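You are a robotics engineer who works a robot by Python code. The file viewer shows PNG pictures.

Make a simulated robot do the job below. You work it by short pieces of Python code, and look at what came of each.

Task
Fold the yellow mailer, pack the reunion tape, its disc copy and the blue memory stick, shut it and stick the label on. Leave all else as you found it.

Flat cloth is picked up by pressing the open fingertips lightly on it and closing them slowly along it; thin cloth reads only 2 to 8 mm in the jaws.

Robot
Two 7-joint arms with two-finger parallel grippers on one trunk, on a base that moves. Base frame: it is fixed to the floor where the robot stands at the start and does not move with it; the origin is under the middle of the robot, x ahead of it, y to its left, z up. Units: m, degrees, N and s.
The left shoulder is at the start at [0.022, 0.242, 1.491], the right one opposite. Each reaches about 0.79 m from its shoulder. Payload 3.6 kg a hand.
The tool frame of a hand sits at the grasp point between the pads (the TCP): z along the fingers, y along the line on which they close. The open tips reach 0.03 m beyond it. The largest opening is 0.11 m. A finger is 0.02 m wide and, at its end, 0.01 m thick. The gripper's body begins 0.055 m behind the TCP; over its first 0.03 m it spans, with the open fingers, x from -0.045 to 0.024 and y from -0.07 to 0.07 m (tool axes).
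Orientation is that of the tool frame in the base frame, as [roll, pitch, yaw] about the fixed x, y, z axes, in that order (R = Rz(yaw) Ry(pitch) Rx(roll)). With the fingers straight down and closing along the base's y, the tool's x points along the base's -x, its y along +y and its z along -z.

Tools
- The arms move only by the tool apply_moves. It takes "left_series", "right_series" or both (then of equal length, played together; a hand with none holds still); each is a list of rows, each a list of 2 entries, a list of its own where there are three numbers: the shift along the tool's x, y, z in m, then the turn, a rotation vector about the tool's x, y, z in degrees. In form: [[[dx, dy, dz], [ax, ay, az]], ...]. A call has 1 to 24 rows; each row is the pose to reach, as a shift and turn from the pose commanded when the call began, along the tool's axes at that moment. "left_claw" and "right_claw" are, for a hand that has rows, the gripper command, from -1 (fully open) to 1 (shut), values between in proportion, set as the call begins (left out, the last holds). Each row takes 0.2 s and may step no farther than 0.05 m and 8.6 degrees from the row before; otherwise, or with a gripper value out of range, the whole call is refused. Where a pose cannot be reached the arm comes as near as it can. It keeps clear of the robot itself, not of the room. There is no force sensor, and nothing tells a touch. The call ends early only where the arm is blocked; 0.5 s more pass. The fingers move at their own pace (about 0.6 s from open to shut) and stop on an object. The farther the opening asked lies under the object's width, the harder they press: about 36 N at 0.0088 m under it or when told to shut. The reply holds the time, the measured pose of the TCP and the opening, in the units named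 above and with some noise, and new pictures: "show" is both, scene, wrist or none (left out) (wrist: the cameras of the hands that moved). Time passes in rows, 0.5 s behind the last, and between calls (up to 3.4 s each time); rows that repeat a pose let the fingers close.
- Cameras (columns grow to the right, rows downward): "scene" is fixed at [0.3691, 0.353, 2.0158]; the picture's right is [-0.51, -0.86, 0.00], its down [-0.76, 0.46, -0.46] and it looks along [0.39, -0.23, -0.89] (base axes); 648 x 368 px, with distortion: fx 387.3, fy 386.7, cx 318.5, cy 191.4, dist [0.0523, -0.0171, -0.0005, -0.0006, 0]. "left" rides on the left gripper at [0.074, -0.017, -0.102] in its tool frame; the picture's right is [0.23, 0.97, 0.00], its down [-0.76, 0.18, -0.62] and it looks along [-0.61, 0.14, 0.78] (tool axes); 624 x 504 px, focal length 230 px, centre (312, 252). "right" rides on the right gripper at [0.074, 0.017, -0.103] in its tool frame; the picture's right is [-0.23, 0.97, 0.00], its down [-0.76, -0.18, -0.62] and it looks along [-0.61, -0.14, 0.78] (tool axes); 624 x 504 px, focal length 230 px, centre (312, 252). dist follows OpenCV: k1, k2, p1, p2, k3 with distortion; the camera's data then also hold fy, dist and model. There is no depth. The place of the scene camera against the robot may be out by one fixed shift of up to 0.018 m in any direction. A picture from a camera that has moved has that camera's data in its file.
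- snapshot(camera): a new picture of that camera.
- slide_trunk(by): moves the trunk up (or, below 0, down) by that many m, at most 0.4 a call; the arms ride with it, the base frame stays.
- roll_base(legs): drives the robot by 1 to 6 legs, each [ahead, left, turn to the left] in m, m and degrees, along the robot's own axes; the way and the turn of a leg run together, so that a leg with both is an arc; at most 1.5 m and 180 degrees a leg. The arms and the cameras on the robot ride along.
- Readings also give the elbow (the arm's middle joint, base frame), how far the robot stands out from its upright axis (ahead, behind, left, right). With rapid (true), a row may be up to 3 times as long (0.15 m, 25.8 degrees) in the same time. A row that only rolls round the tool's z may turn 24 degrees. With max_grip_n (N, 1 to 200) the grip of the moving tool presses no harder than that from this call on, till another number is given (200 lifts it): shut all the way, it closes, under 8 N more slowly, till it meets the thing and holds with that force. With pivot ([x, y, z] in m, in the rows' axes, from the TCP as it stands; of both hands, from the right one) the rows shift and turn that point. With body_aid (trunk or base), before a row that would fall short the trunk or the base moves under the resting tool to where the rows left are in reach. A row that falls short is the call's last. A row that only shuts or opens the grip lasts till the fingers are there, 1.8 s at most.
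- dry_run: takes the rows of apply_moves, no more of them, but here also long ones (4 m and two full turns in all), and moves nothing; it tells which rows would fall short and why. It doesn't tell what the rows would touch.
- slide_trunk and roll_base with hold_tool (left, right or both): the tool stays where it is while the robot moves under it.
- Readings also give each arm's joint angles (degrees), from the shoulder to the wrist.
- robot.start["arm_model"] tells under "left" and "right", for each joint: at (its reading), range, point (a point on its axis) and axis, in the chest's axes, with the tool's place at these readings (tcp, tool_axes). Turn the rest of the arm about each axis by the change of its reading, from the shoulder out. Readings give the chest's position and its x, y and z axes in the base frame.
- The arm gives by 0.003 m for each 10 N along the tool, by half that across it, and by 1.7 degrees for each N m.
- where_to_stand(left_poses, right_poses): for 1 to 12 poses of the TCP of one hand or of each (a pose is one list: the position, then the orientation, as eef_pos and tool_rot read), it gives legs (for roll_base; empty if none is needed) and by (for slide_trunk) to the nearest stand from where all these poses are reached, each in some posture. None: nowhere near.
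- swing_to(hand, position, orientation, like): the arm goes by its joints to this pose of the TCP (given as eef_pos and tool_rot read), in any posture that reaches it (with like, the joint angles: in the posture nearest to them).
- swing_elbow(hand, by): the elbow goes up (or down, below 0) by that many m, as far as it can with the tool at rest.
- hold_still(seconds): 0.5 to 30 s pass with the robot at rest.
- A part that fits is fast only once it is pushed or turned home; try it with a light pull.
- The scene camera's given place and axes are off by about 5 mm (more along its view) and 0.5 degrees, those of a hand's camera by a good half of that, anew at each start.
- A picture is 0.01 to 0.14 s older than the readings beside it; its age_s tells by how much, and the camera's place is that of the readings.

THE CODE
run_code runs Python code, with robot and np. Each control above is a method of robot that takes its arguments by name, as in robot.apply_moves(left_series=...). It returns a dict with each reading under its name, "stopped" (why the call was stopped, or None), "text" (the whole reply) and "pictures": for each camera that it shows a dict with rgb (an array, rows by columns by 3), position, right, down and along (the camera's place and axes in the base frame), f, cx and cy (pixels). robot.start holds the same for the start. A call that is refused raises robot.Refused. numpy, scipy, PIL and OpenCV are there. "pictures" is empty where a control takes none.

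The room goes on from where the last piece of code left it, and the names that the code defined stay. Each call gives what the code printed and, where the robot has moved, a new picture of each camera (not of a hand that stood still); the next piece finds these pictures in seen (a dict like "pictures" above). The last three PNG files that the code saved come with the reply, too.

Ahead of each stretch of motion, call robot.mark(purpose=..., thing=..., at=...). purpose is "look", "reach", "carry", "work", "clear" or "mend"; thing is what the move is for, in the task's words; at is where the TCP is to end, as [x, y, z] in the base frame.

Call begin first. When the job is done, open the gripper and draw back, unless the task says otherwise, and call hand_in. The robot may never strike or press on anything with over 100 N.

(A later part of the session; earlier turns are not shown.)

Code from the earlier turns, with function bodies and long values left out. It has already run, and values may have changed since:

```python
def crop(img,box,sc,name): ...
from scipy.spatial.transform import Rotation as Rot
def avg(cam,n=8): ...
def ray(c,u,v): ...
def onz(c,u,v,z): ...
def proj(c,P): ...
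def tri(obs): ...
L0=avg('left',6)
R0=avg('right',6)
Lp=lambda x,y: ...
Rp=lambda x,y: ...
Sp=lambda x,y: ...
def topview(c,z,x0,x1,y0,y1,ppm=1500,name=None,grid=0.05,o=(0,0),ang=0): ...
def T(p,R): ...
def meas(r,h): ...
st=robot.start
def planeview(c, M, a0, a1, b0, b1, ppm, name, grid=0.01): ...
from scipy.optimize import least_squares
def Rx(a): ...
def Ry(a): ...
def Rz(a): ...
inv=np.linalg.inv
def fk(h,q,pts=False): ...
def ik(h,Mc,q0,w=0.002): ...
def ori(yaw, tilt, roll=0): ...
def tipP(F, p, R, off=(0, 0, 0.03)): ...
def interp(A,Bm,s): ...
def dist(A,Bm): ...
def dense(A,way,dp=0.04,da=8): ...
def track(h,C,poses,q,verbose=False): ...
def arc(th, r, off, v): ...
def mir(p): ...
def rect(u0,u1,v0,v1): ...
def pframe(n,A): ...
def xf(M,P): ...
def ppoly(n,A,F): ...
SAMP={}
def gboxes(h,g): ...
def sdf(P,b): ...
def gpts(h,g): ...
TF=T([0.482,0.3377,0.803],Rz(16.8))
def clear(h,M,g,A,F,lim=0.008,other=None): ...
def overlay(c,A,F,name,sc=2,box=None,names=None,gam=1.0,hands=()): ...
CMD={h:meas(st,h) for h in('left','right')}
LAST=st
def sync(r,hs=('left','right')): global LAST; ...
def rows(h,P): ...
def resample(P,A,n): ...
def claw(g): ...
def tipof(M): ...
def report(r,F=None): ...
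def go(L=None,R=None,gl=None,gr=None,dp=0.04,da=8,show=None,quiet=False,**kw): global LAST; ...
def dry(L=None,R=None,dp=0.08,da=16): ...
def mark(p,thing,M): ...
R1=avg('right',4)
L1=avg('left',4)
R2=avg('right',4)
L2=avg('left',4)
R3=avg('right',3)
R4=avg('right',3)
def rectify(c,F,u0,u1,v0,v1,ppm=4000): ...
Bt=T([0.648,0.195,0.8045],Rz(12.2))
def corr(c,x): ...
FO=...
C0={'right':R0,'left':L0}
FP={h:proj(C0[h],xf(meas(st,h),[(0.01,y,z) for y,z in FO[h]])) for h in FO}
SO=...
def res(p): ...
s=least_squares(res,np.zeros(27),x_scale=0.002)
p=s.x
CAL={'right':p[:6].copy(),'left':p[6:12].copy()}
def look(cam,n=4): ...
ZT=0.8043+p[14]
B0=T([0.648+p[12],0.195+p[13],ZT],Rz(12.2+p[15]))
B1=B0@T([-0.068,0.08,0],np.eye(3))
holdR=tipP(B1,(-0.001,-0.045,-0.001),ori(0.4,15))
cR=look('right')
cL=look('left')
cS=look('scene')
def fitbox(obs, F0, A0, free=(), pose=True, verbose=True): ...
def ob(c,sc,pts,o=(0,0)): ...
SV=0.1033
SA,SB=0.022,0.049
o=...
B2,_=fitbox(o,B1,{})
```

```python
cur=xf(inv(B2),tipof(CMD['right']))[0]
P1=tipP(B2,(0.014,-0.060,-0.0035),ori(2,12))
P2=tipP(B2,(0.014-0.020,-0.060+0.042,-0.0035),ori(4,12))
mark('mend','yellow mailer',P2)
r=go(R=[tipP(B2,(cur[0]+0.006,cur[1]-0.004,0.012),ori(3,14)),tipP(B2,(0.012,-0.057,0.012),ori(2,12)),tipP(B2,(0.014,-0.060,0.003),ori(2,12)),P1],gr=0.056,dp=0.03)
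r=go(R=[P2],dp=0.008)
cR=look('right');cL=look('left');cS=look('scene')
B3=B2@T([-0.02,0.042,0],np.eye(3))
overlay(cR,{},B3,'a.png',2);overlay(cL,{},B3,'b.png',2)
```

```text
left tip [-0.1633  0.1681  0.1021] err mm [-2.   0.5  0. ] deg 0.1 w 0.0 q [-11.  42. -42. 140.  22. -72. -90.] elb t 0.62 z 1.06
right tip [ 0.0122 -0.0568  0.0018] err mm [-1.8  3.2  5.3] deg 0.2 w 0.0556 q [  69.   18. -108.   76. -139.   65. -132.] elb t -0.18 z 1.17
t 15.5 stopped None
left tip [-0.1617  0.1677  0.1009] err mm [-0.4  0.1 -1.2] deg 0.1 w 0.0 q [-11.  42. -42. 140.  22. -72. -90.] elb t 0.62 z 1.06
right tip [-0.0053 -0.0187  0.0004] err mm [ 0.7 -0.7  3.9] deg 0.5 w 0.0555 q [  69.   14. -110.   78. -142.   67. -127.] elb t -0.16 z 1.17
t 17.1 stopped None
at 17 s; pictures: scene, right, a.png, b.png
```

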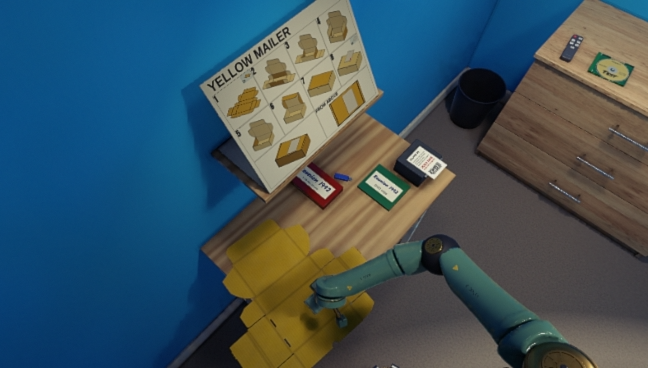

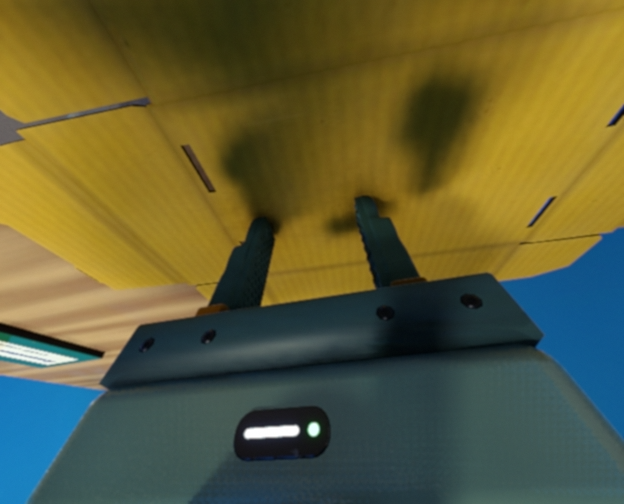

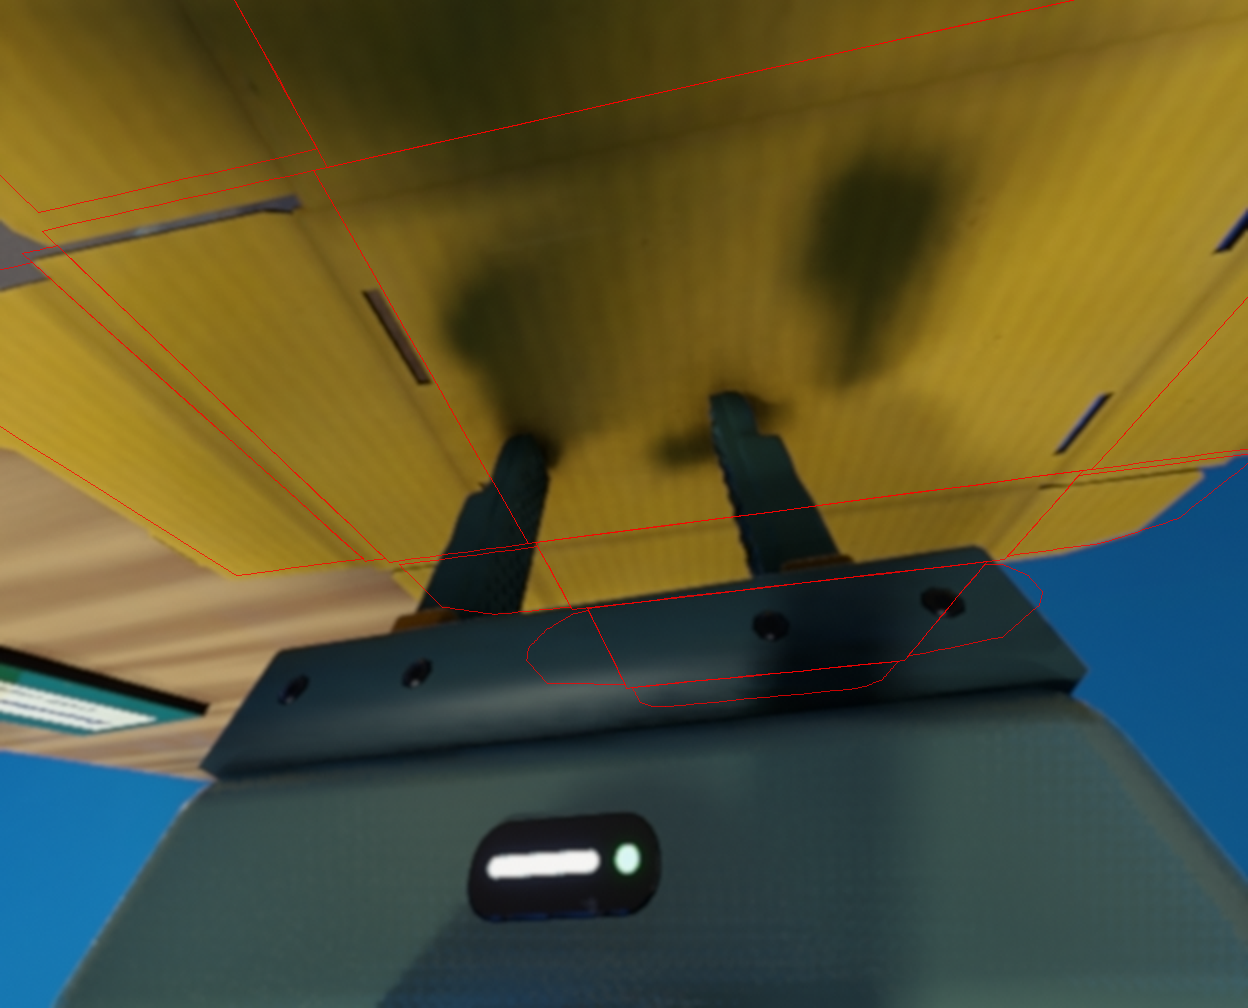

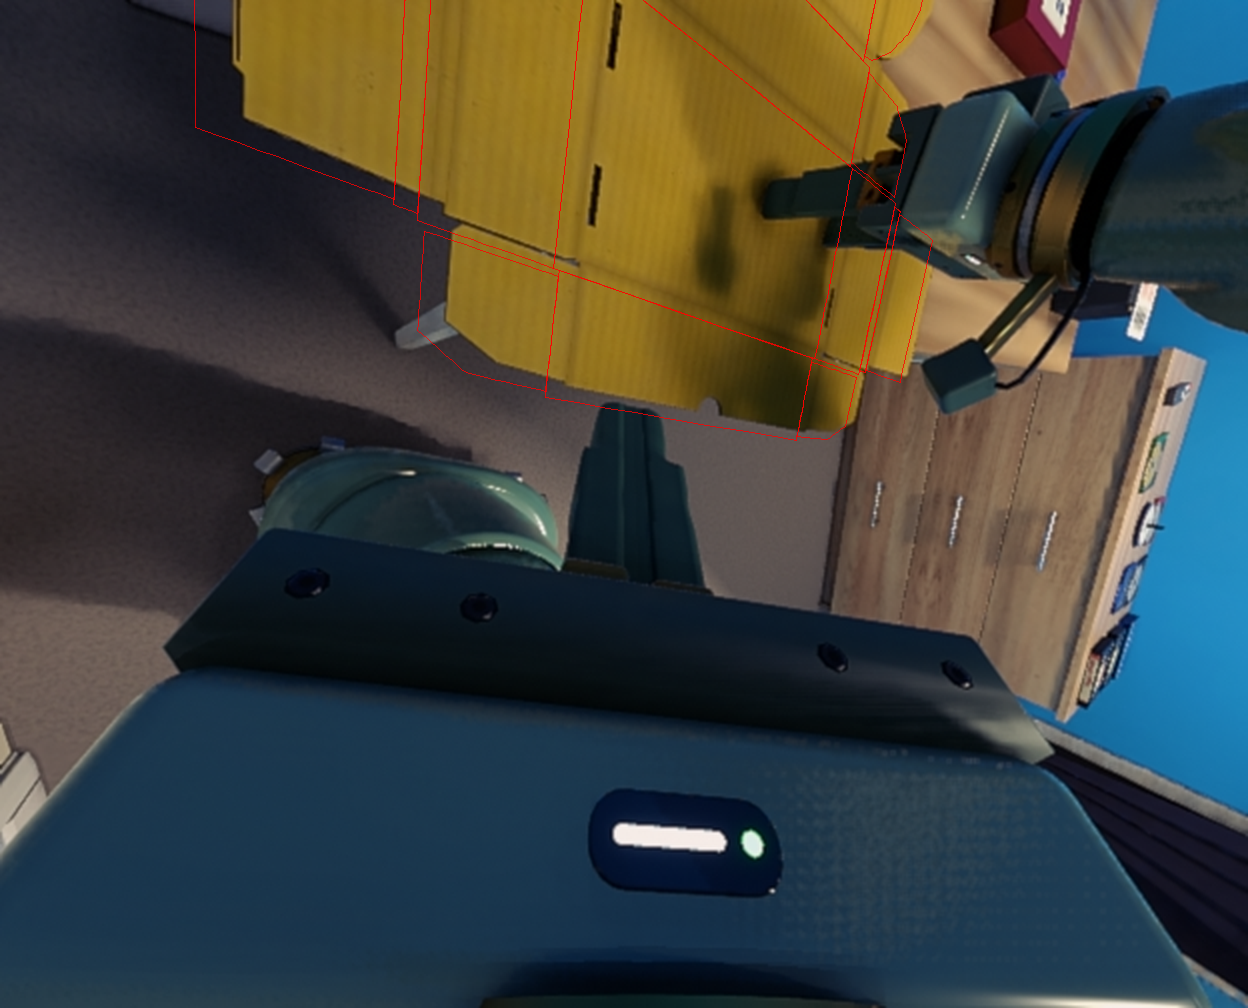

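```python
o=ob(cR,2,[(371,291,'base',-SB,-SV),(424,382,'base',-SA,-SV),(1223,250,'base',-SA,SV),(1106,394,'base',SA,SV),(1060,453,'base',SB,SV)])+ob(cL,2,[(618,3,'base',SB,SV),(612,68,'base',SA,SV),(598,166,'base',-SA,SV),(593,225,'base',-SB,SV)])
B3,_=fitbox(o,B3,{});BOX=B3
print('tips',xf(inv(B3),tipof(meas(LAST,'right'))),'table corners',xf(inv(B3)@TF,[[0,0,0],[0.3,0,0],[0,-0.3,0]]))
def gap(h,M,g,names,A,F):
    Mi=inv(M);G=gboxes(h,g)
    return min(sdf(xf(Mi@F@pframe(n,A),SAMP[n]),b).min() for n in names for b in G.values())-0.001
def pushed(h,M,g,name,names,A,F,hi,lo=-5):
    for a in np.arange(hi,lo,-2.):
        if gap(h,M,g,names,{**A,name:a},F)<0: return a+1
    return lo
def arcF(th,r,off,v):
    t=np.radians(th);return (-0.067-r*np.cos(t)-off*np.sin(t),v,r*np.sin(t)-off*np.cos(t))
oF=ori(-38,47,150)
app=[tipP(B3,(-0.16,0.085,0.02),oF),tipP(B3,(-0.15,0.08,-0.025),oF),tipP(B3,(-0.118,0.07,-0.030),oF)]
for M in app: print(clear('left',M,0,{},B3,other=('right',CMD['right'],0.056)))
swp=[]
for th in (0,15,30,45,60,75,90,100,110,120):
    M=tipP(B3,arcF(th,0.046,0.012,0.07),oF);swp.append(M)
    a=pushed('left',M,0,'F',['F','eFL'],{},B3,th+35)
    print(th,a,clear('left',M,0,{'F':a},B3,other=('right',CMD['right'],0.056)),clear('right',CMD['right'],0.056,{'F':a},B3))
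dry(L=app+swp[::2])
```

```text
shift [ 0.0067 -0.0102 -0.3476] {} res [-0.8  0.   0.   0.8  0.1  0.9  0.4  1.2 -0.7  1.7 -1.   1.6 -1.9  0.8 -0.9  1.1 -2.   0.4]
tips [[ 0.0082 -0.0505  0.0004]] table corners [[-0.0869  0.0858 -0.0013]
 [ 0.2097  0.1305 -0.0013]
 [-0.0423 -0.2108 -0.0013]]
[]
[]
['F/fin+ -2', 'eFL/fin- 4']
0 20.0 ['F/fin+ -1', 'eFL/fin- 3'] ['base/tip+ -4', 'table/tip+ -4']
15 27.0 ['F/tip+ -1', 'eFL/fin- 6'] ['base/tip+ -4', 'table/tip+ -4']
30 36.0 ['F/tip+ -1'] ['base/tip+ -4', 'table/tip+ -4']
45 47.0 ['F/tip+ -0'] ['base/tip+ -4', 'table/tip+ -4']
60 60.0 ['F/tip- -1'] ['base/tip+ -4', 'table/tip+ -4']
75 73.0 ['F/tip- -1'] ['base/tip+ -4', 'table/tip+ -4']
90 88.0 ['F/tip- -1'] ['base/tip+ -4', 'table/tip+ -4']
100 98.0 ['F/tip- -0'] ['base/tip+ -4', 'table/tip+ -4']
110 106.0 ['F/tip- -0'] ['base/tip+ -4', 'table/tip+ -4']
120 114.0 ['F/tip- -0'] ['base/tip+ -4', 'table/tip+ -4']
9 rows: every row is in reach
at 17 s; pictures: scene
```

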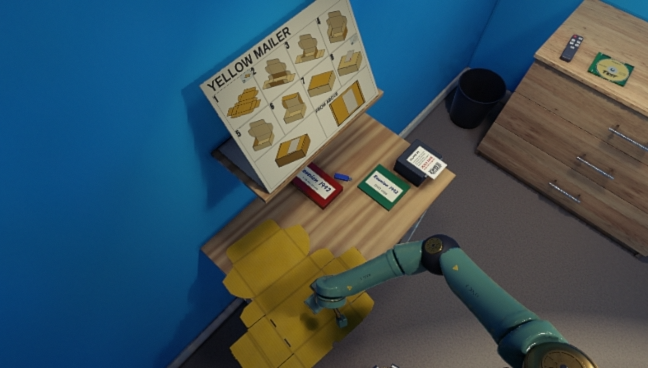

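```python
v_=0.056
app=[tipP(B3,(-0.16,0.08,0.02),oF),tipP(B3,(-0.15,0.07,-0.022),oF),tipP(B3,(-0.122,v_,-0.028),oF)]
swp=[tipP(B3,arcF(th,0.046,0.012,v_),oF) for th in (0,20,40,60,80,96,110)]
print(clear('left',swp[-1],0,{'F':106},B3,other=('right',CMD['right'],0.056)))
mark('reach','yellow mailer front wall',app[-1])
r=go(L=app,dp=0.035,quiet=True)
mark('work','yellow mailer front wall',swp[-1])
r=go(L=swp,dp=0.03)
cL1=look('left',2)
r=go(L=[tipP(B3,(-0.125,0.085,0.06),oF)],dp=0.03)
cR=look('right');cL=look('left');cS=look('scene')
overlay(cL1,{'F':106},B3,'a.png',2);overlay(cL,{'F':90},B3,'b.png',2)
```

```text
['F/tip- 1']
left tip [-0.0662  0.0545  0.0459] err mm [-3.6 -1.5 -1.4] deg 0.9 w 0.0 q [   6.   28.  -52.  114.   12.  -60. -102.] elb t 0.54 z 1.01
right tip [ 0.0115 -0.0483  0.0009] err mm [4.  1.5 4.4] deg 0.7 w 0.0557 q [  69.   14. -110.   78. -143.   67. -127.] elb t -0.16 z 1.17
t 21.1 stopped None
left tip [-0.1271  0.0858  0.0604] err mm [-2.1  0.8  0.4] deg 0.1 w 0.0 q [ -5.  35. -52. 126.   4. -60. -98.] elb t 0.58 z 1.04
right tip [ 0.0116 -0.048   0.0009] err mm [4.1 1.8 4.4] deg 0.7 w 0.0557 q [  69.   14. -110.   78. -143.   67. -127.] elb t -0.16 z 1.17
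t 22.3 stopped None
at 22 s; pictures: scene, left, a.png, b.png
```

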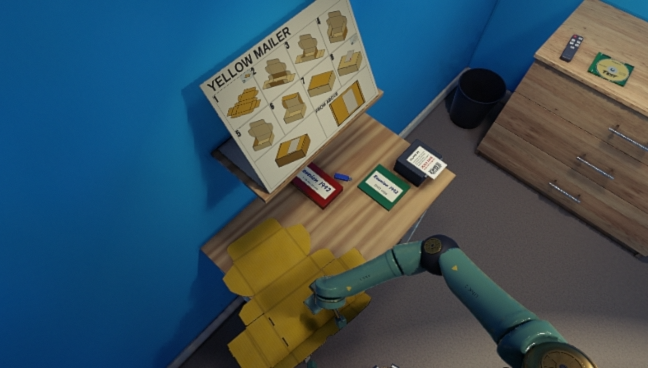

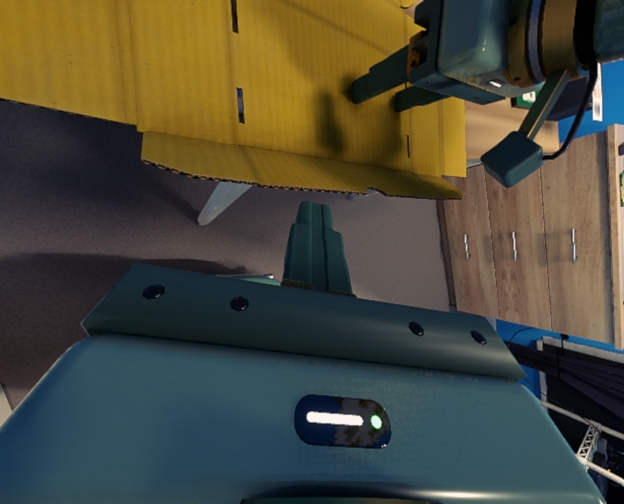

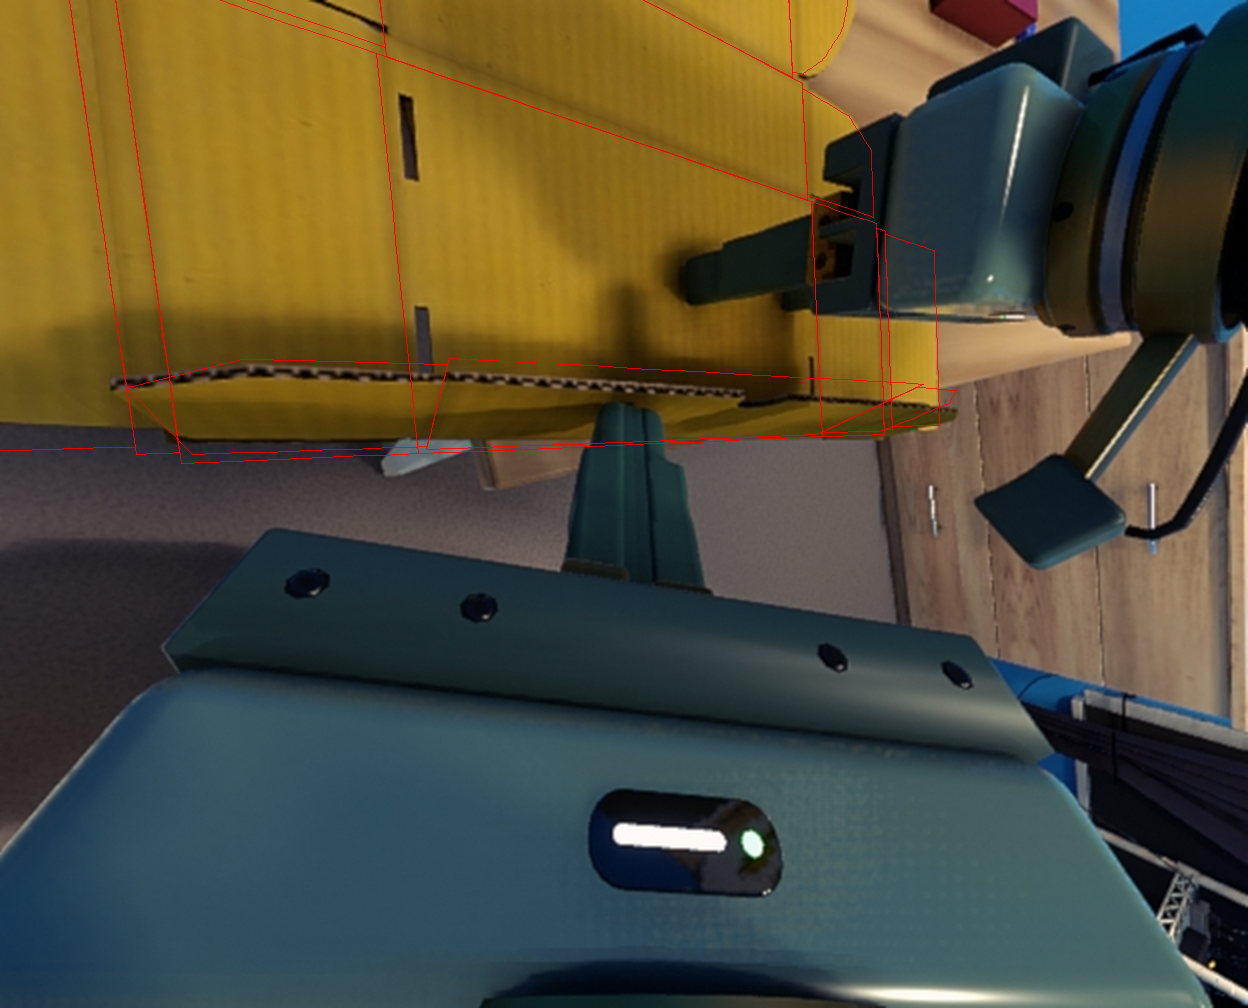

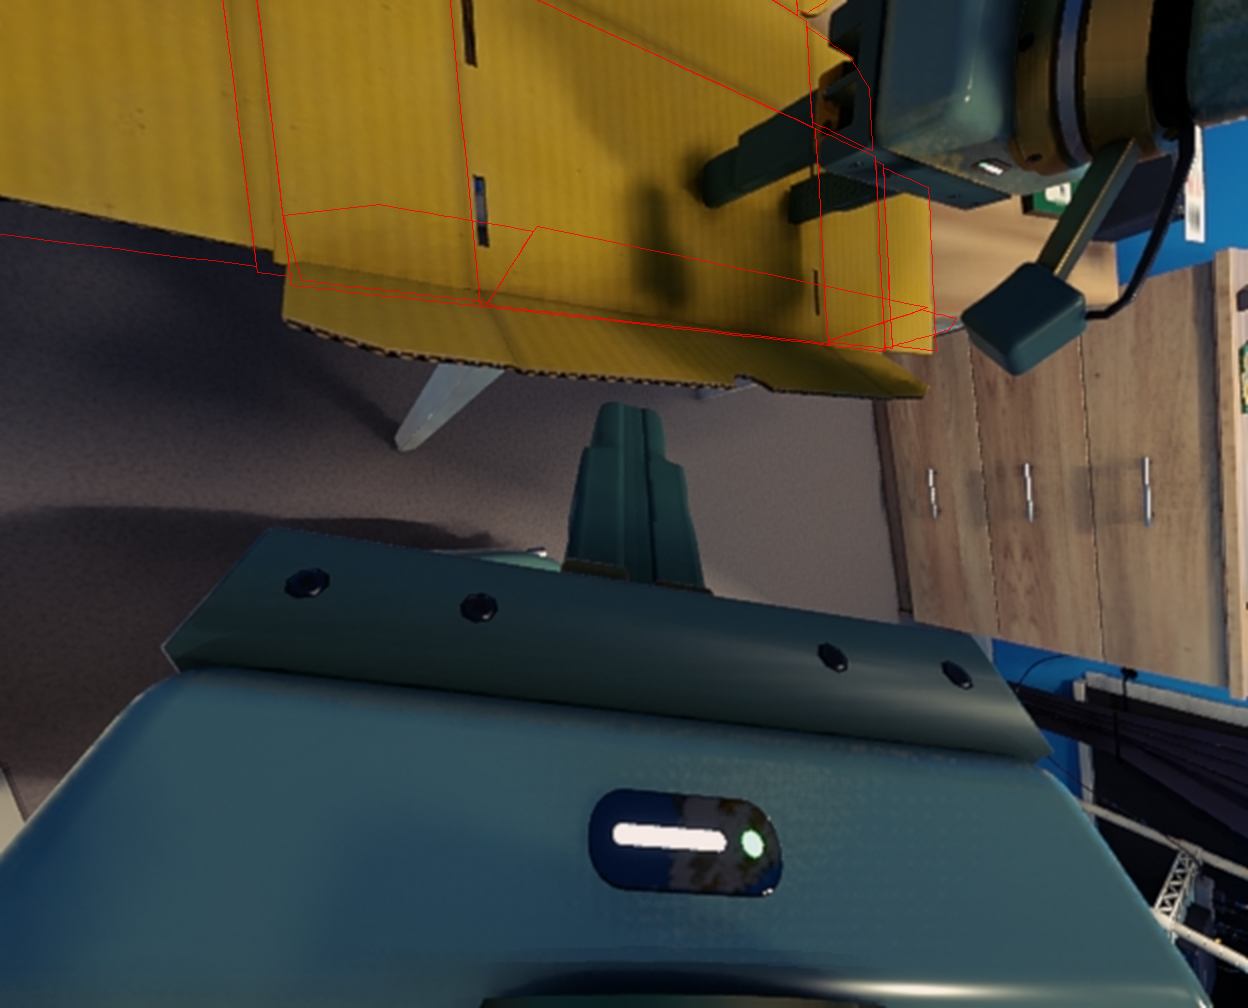

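```python
o=ob(cL1,2,[(405,95,'base',SB,SV),(411,180,'base',SA,SV),(421,308,'base',-SA,SV),(811,358,'base',-SA,-SV),(743,396,'F',-.130,.010),(790,399,'F',-.130,-.010),(112,384,'eFL',-.111,.170),(250,371,'eFL',-.125,.148),(956,415,'eFR',-.111,-.170)])
fitbox(o,B3,{'F':100},['F'])
o=ob(cL,2,[(471,65,'base',SA,SV),(479,177,'base',-SA,SV),(484,245,'base',-SB,SV),(815,271,'base',-SA,-SV),(817,314,'base',-SB,-SV),(733,385,'F',-.130,.010),(773,390,'F',-.130,-.010),(285,319,'eFL',-.111,.170),(520,370,'F',-.130,.107),(929,388,'eFR',-.111,-.170)])
B4,A=fitbox(o,B3,{'F':60},['F']);BOX=B4
overlay(cL,A,B4,'a.png',2);overlay(cR,A,B4,'b.png',2)
```

```text
shift [ 0.0044 -0.0008 -1.3486] {'F': 94.7} res [ 1.5  1.2  1.7 -1.   1.7 -0.8  0.1 -1.3  1.8 -0.9 -1.6 -1.2  3.5  1.1 -6.1  0.6 -1.5  0.8]
shift [ 0.0041  0.0011 -1.6212] {'F': 44.7} res [ 0.7  0.2  0.6  0.3  0.4  0.2  0.1 -0.5  0.  -0.3  2.3  1.  -1.3 -0.3 -0.7 -0.5 -1.   0.3 -0.6 -1. ]
at 22 s; pictures: a.png, b.png
```

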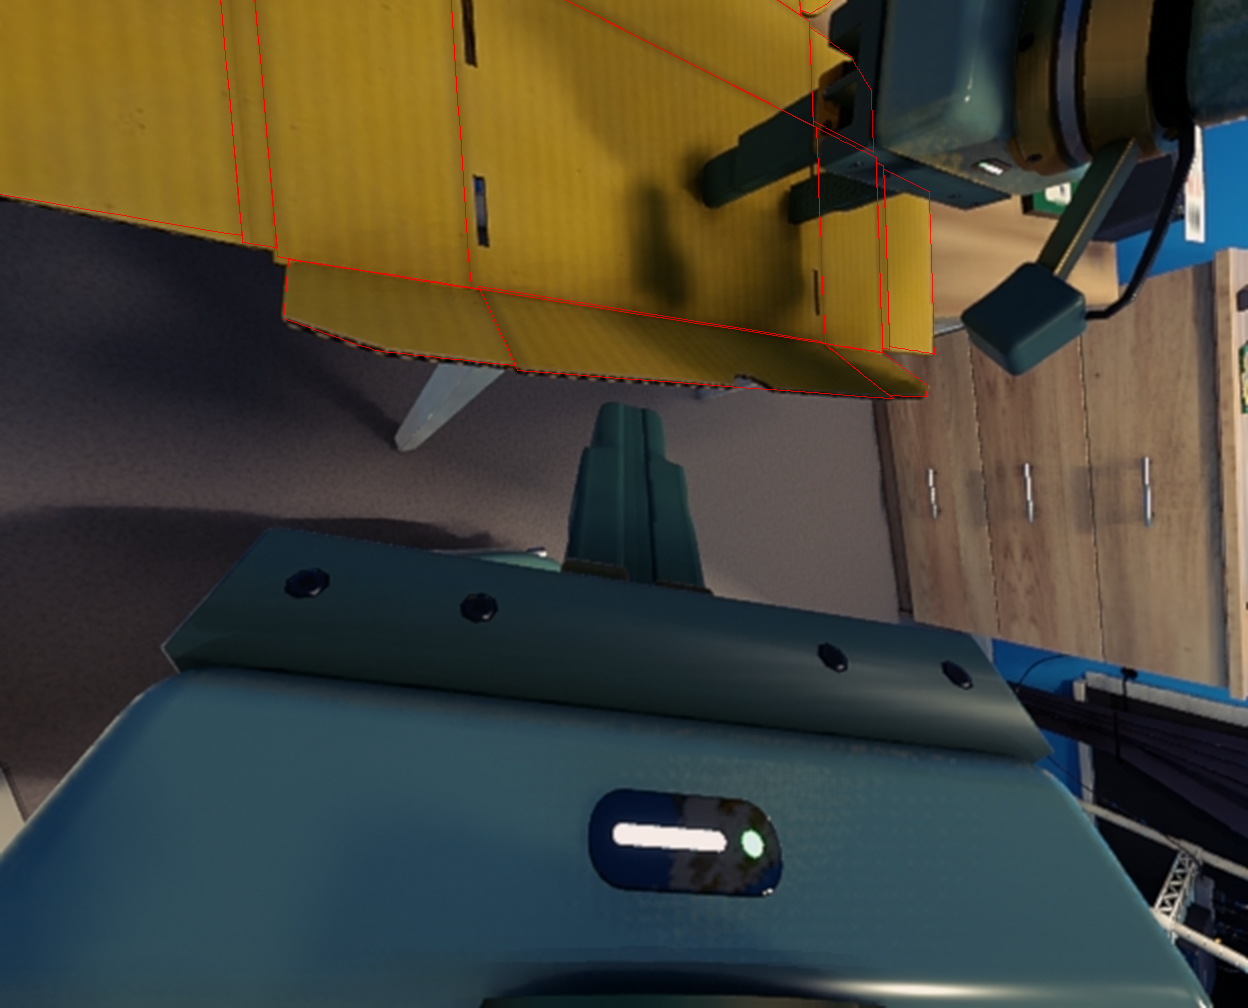

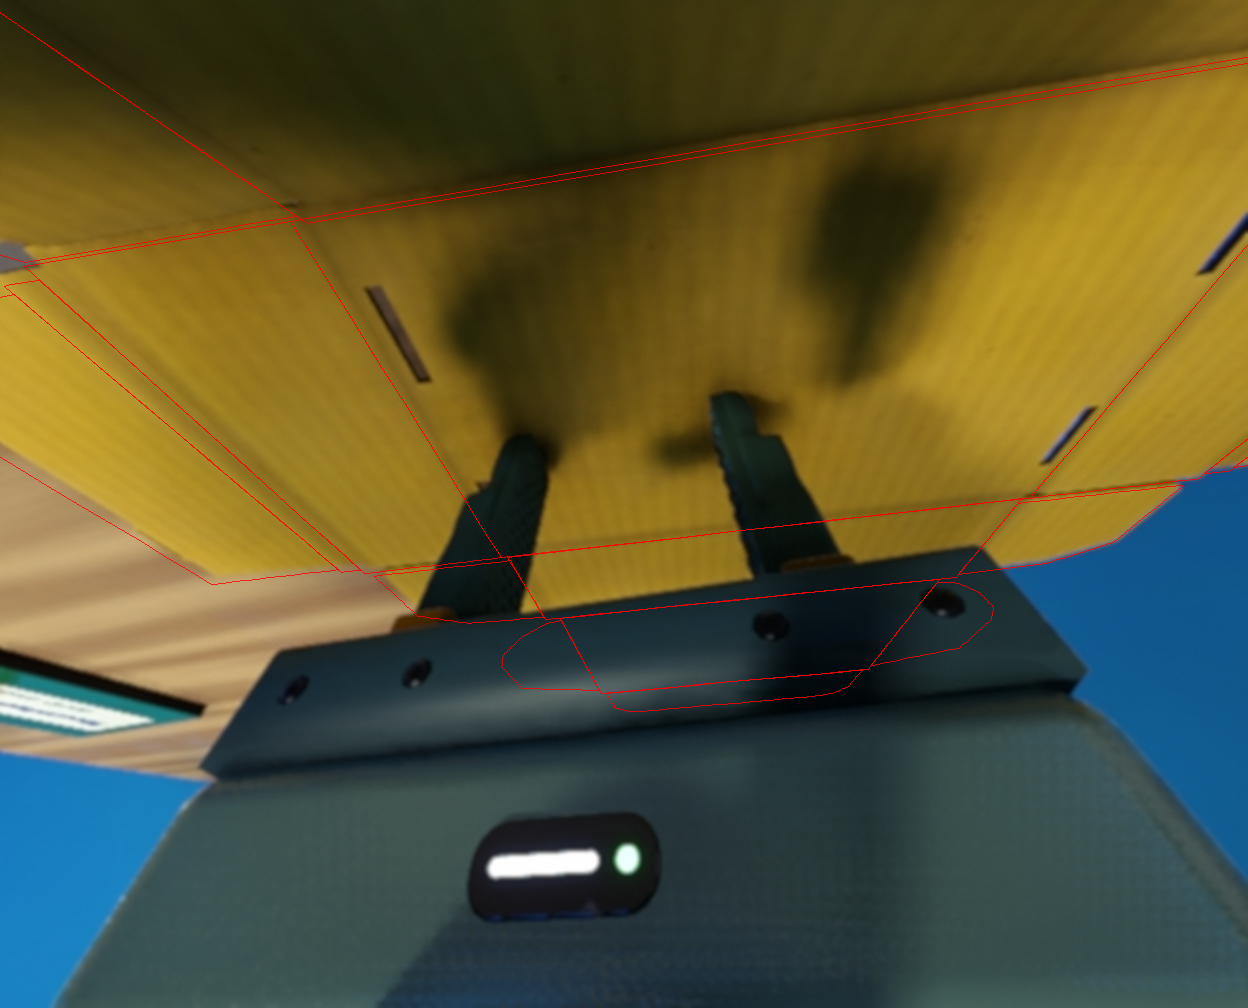

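```python
cur=xf(inv(B4),tipof(CMD['right']))[0];print(cur)
holdR=tipP(B4,(cur[0]+0.006,cur[1],-0.0055),ori(5,2))
v_=0.05
swp=[]
for th,tl in ((50,47),(75,47),(100,45),(120,40),(135,35),(148,32)):
    M=tipP(B4,arcF(th,0.048,0.012,v_),ori(-38,tl,150));swp.append(M)
    a=pushed('left',M,0,'F',['F','eFL'],{},B4,th+25)
    print(th,a,clear('left',M,0,{'F':a},B4,other=('right',holdR,0.056)),clear('right',holdR,0.056,{'F':a},B4))
dry(L=swp,R=[holdR])
```

```text
[ 0.0049 -0.0507 -0.0035]
50 50.0 ['F/tip+ -1'] ['base/tip+ -5', 'table/tip+ -5']
75 75.0 ['F/tip- 0'] ['base/tip+ -5', 'table/tip+ -5']
100 96.0 ['F/tip- -0'] ['base/tip+ -5', 'table/tip+ -5']
120 114.0 ['F/tip- -1'] ['base/tip+ -5', 'table/tip+ -5']
135 127.0 ['F/tip- -1', 'HAND body/cam 32'] ['base/tip+ -5', 'table/tip+ -5']
148 138.0 ['F/tip- -1', 'HAND body/cam 28'] ['base/tip+ -5', 'table/tip+ -5']
6 rows: every row is in reach
at 22 s; pictures: scene
```

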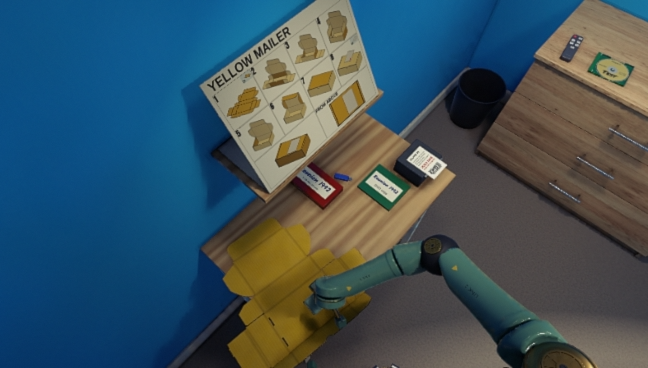

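```python
holdR=tipP(B4,(cur[0]+0.005,cur[1],-0.006),ori(5,7))
v_=0.056
swp=[tipP(B4,arcF(th,0.048,0.012,v_),ori(-38,tl,150)) for th,tl in ((60,47),(82,47),(102,45),(124,40))]
mark('work','yellow mailer front wall',swp[-1])
r=go(L=swp,R=[holdR,holdR,holdR,holdR],dp=0.03)
cL=look('left',2)
overlay(cL,{'F':116},B4,'a.png',2)
```

```text
left tip [-0.0485  0.0581  0.0545] err mm [1.6 2.1 8. ] deg 1.1 w 0.0 q [  13.   28.  -53.  113.   25.  -69. -104.] elb t 0.53 z 1.02
right tip [ 0.0119 -0.0493 -0.0001] err mm [2.  1.4 5.9] deg 0.1 w 0.055 q [  69.   11. -109.   72. -134.   68. -136.] elb t -0.15 z 1.16
t 23.8 stopped None
at 24 s; pictures: scene, right, left, a.png
```

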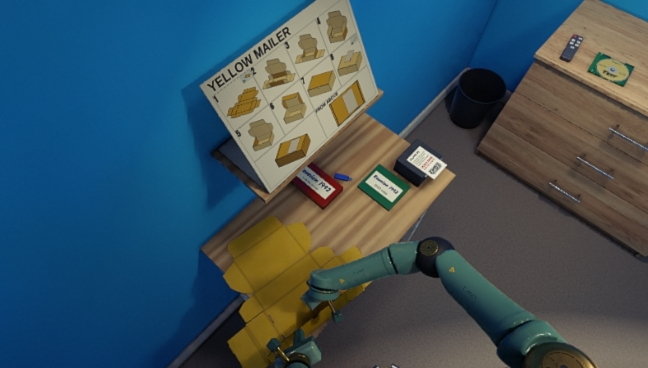

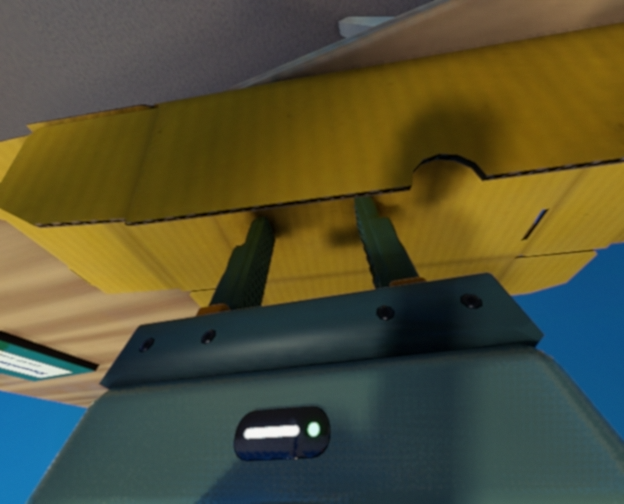

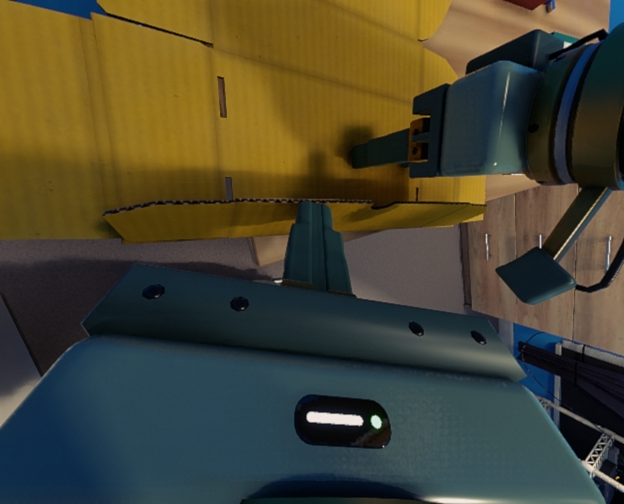

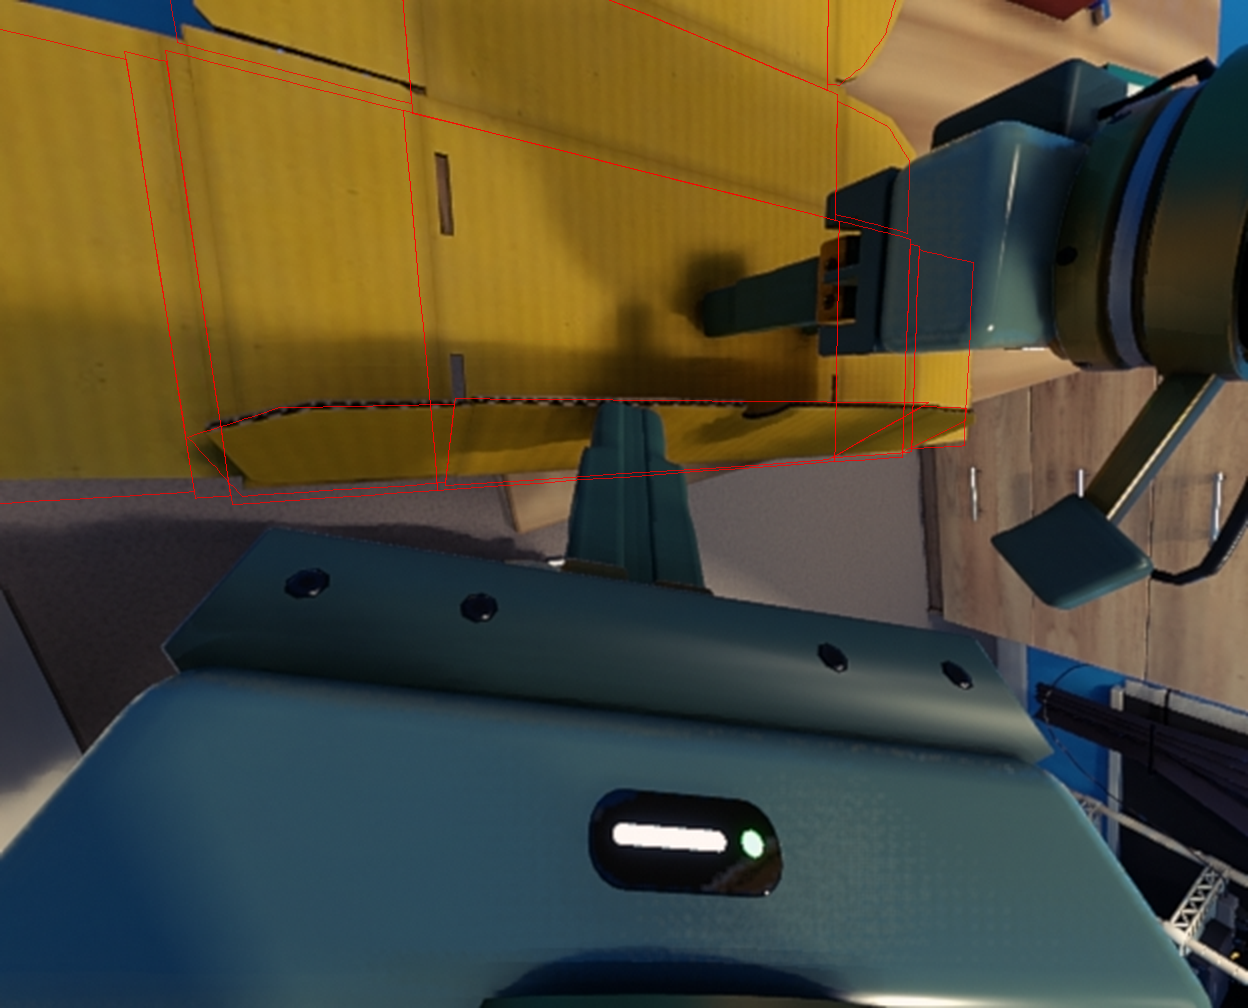

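```python
cR=look('right',2)
o=ob(cL,2,[(441,153,'base',SB,SV),(447,235,'base',SA,SV),(457,354,'base',-SA,SV),(834,376,'base',-SA,-SV),(742,404,'F',-.130,.010),(790,406,'F',-.130,-.010),(970,411,'eFR',-.111,-.170)])+ob(cR,1,[(411,188,'F',-.130,-.010),(485,178,'F',-.130,.010),(127,223,'F',-.130,-.107),(546,210,'base',SA,SV),(524,239,'base',SB,SV)])
B5,A=fitbox(o,B4,{'F':110},['F']);BOX=B5
print(xf(inv(B5),tipof(meas(LAST,'left'))),xf(inv(B5),tipof(meas(LAST,'right'))), pushed('left',meas(LAST,'left'),0,'F',['F','eFL'],{},B5,140))
overlay(cL,A,B5,'a.png',3,(60,20,500,300))
```

```text
shift [ 0.0053 -0.0026 -0.2613] {'F': 109.7} res [-2.6  1.  -2.5 -0.5 -2.7  1.2 -1.3 -0.2  0.9 -0.5 -2.7 -1.2  0.3  4.9  2.7 -0.6 -3.5  0.4 -3.2  3.2 -0.5 -0.5  0.2  0.9]
[[-0.0541  0.0605  0.0545]] [[ 0.0068 -0.0466 -0.0001]] 113.0
at 24 s; pictures: a.png
```

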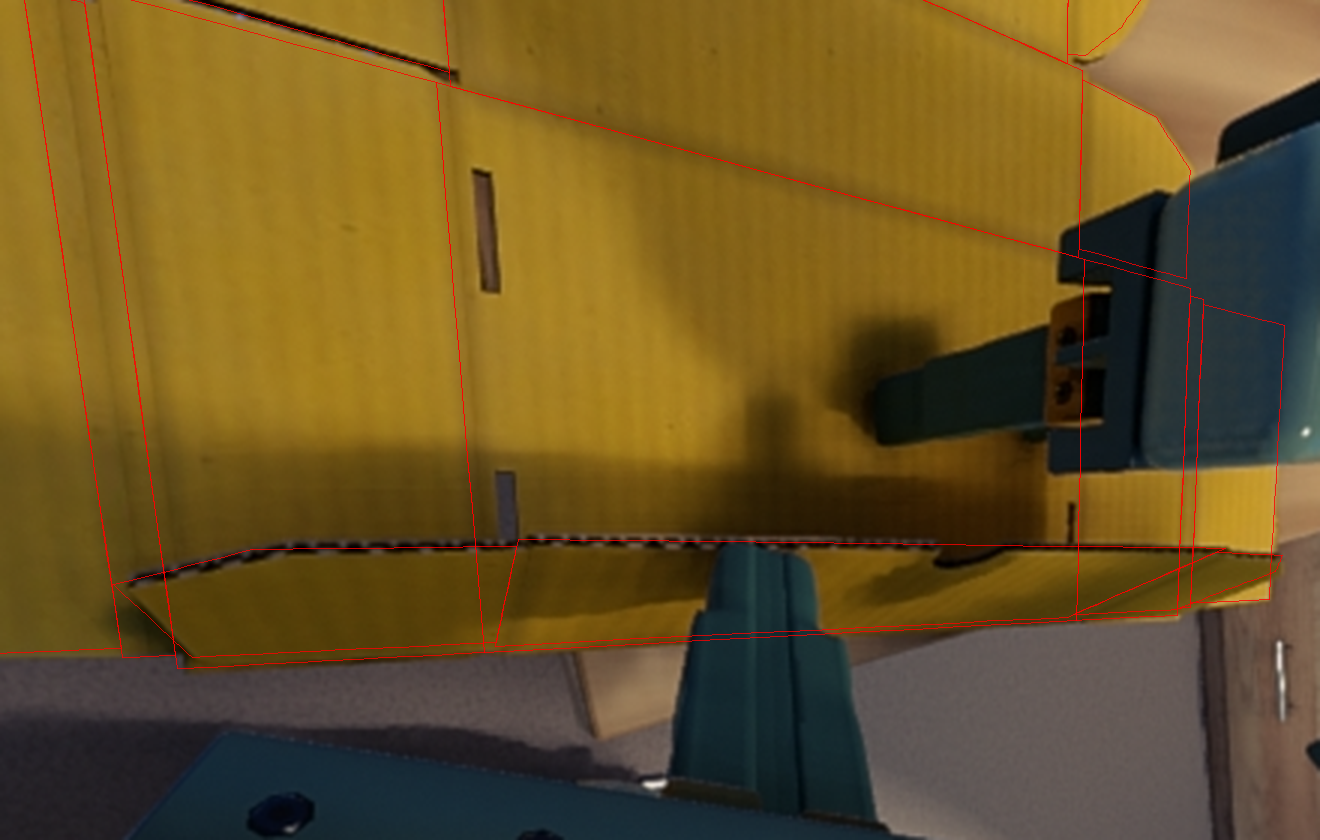

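```python
def corners(g=0,which=(1,-1)):
    return np.array([(x,s*(g/2+y),0.029) for x in(-.009,.009) for s in which for y in(0.001,0.009)])
Mm=meas(LAST,'left');Pf=inv(B5@pframe('F',A));cs=xf(Pf@Mm,corners());k=cs[:,2].argmax();print(cs[k],corners()[k])
cp=corners()[k];rr=min(-cs[k,0]-0.067-0.0015,0.056);print(rr)
def onpanel(n,A,F,u,v,w,R,cp): return tipP(F,xf(pframe(n,A),[u,v,w])[0],R,cp)
Rl=(inv(B5)@CMD['left'])[:3,:3]
swp=[onpanel('F',{'F':a},B5,-0.067-rr,cs[k,1]+0.002,-0.002,Rl,cp) for a in (118,126,133,140)]
for M,a in zip(swp,(118,126,133,140)): print(xf(inv(B5),tipof(M)),clear('left',M,0,{'F':a},B5,other=('right',CMD['right'],0.056)),clear('right',CMD['right'],0.056,{'F':a},B5))
mark('work','yellow mailer front wall',swp[-1])
r=go(L=swp,dp=0.03)
cL1=look('left',2)
overlay(cL1,{'F':138},B5,'a.png',3,(60,20,500,300))
```

```text
[-0.1299  0.0691 -0.0009] [ 0.009 -0.009  0.029]
0.056
[[-0.0502  0.0626  0.0453]] ['F/tip- -1'] ['base/tip- -6', 'table/tip+ -6']
[[-0.0435  0.0626  0.0412]] ['F/tip- -1'] ['base/tip- -6', 'table/tip+ -6']
[[-0.0382  0.0626  0.0369]] ['F/tip- -1'] ['base/tip- -6', 'F/fin+ 7', 'table/tip+ -6']
[[-0.0334  0.0626  0.032 ]] ['F/tip- -1', 'HAND body/body2 34'] ['base/tip- -6', 'F/fin+ 3', 'table/tip+ -6']
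left tip [-0.0351  0.0605  0.034 ] err mm [-1.7 -2.   2. ] deg 0.4 w 0.0 q [  16.   28.  -54.  107.   27.  -63. -107.] elb t 0.52 z 1.03
right tip [ 0.0069 -0.0466 -0.0001] err mm [2.1 1.5 5.9] deg 0.2 w 0.055 q [  69.   11. -109.   72. -134.   68. -136.] elb t -0.15 z 1.16
t 25.1 stopped None
at 25 s; pictures: scene, left, a.png
```

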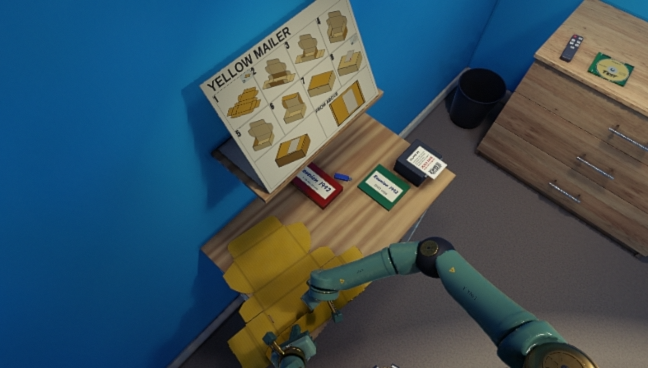

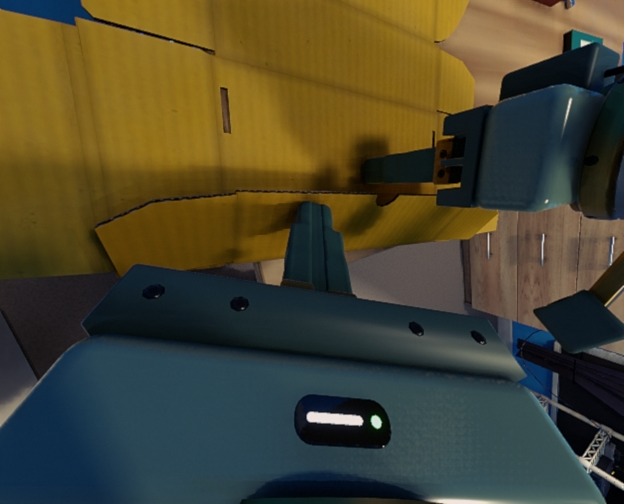

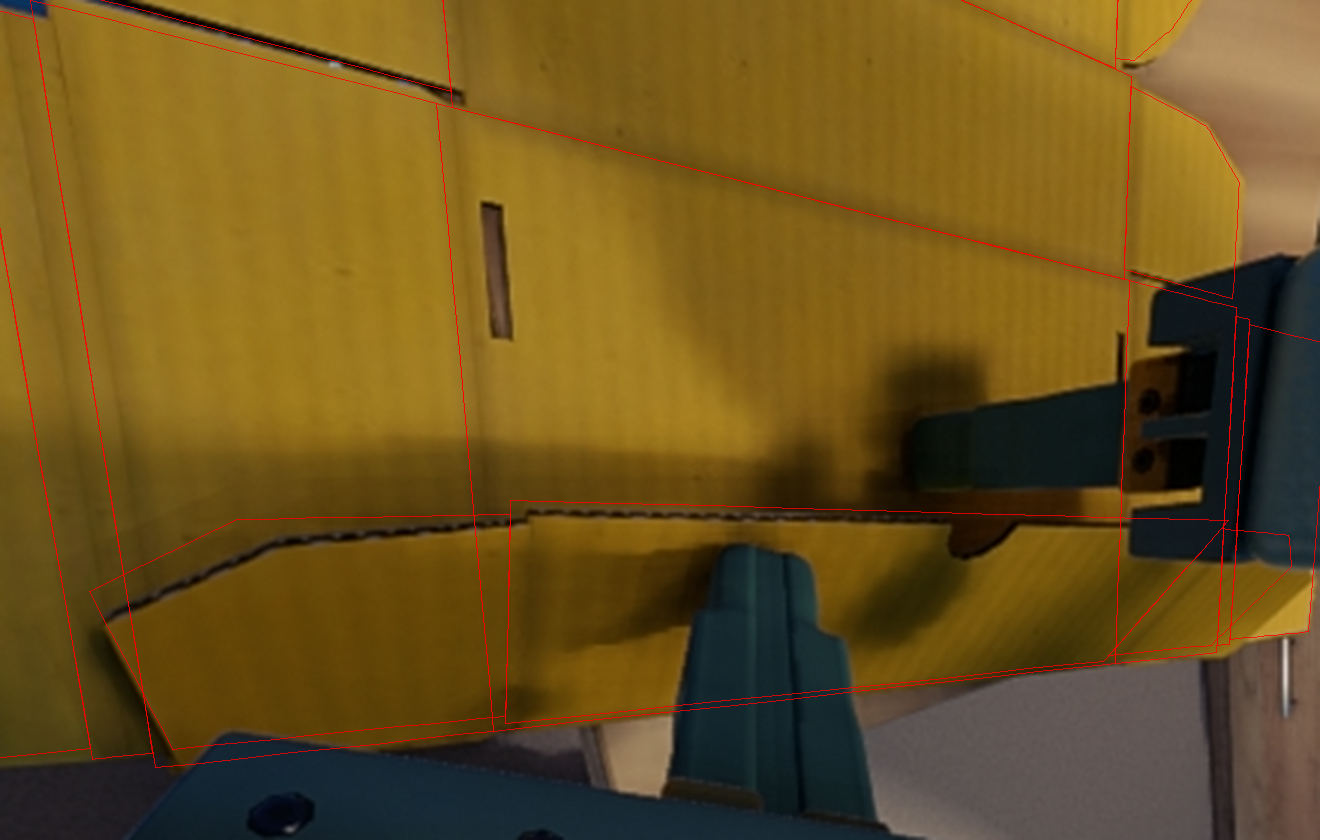

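```python
way=[onpanel('F',{'F':a},B5,-0.067-r_,0.072,-0.002,Rl,cp) for a,r_ in ((120,0.058),(100,0.062))]+[tipP(B5,(-0.085,0.10,0.095),ori(-42,42,150))]
mark('clear','yellow mailer front wall',way[-1])
r=go(L=way,dp=0.03)
cL=look('left',3);cR=look('right',3)
overlay(cL,{'F':85},B5,'a.png',3,(60,20,500,300))
```

```text
left tip [-0.0848  0.1021  0.0959] err mm [0.2 2.1 0.9] deg 0.2 w 0.0 q [  10.   40.  -50.  127.   32.  -69. -105.] elb t 0.59 z 1.06
right tip [ 0.0069 -0.0465 -0.0002] err mm [2.1 1.6 5.8] deg 0.1 w 0.055 q [  69.   11. -109.   72. -134.   69. -136.] elb t -0.15 z 1.16
t 26.6 stopped None
at 27 s; pictures: scene, left, a.png
```

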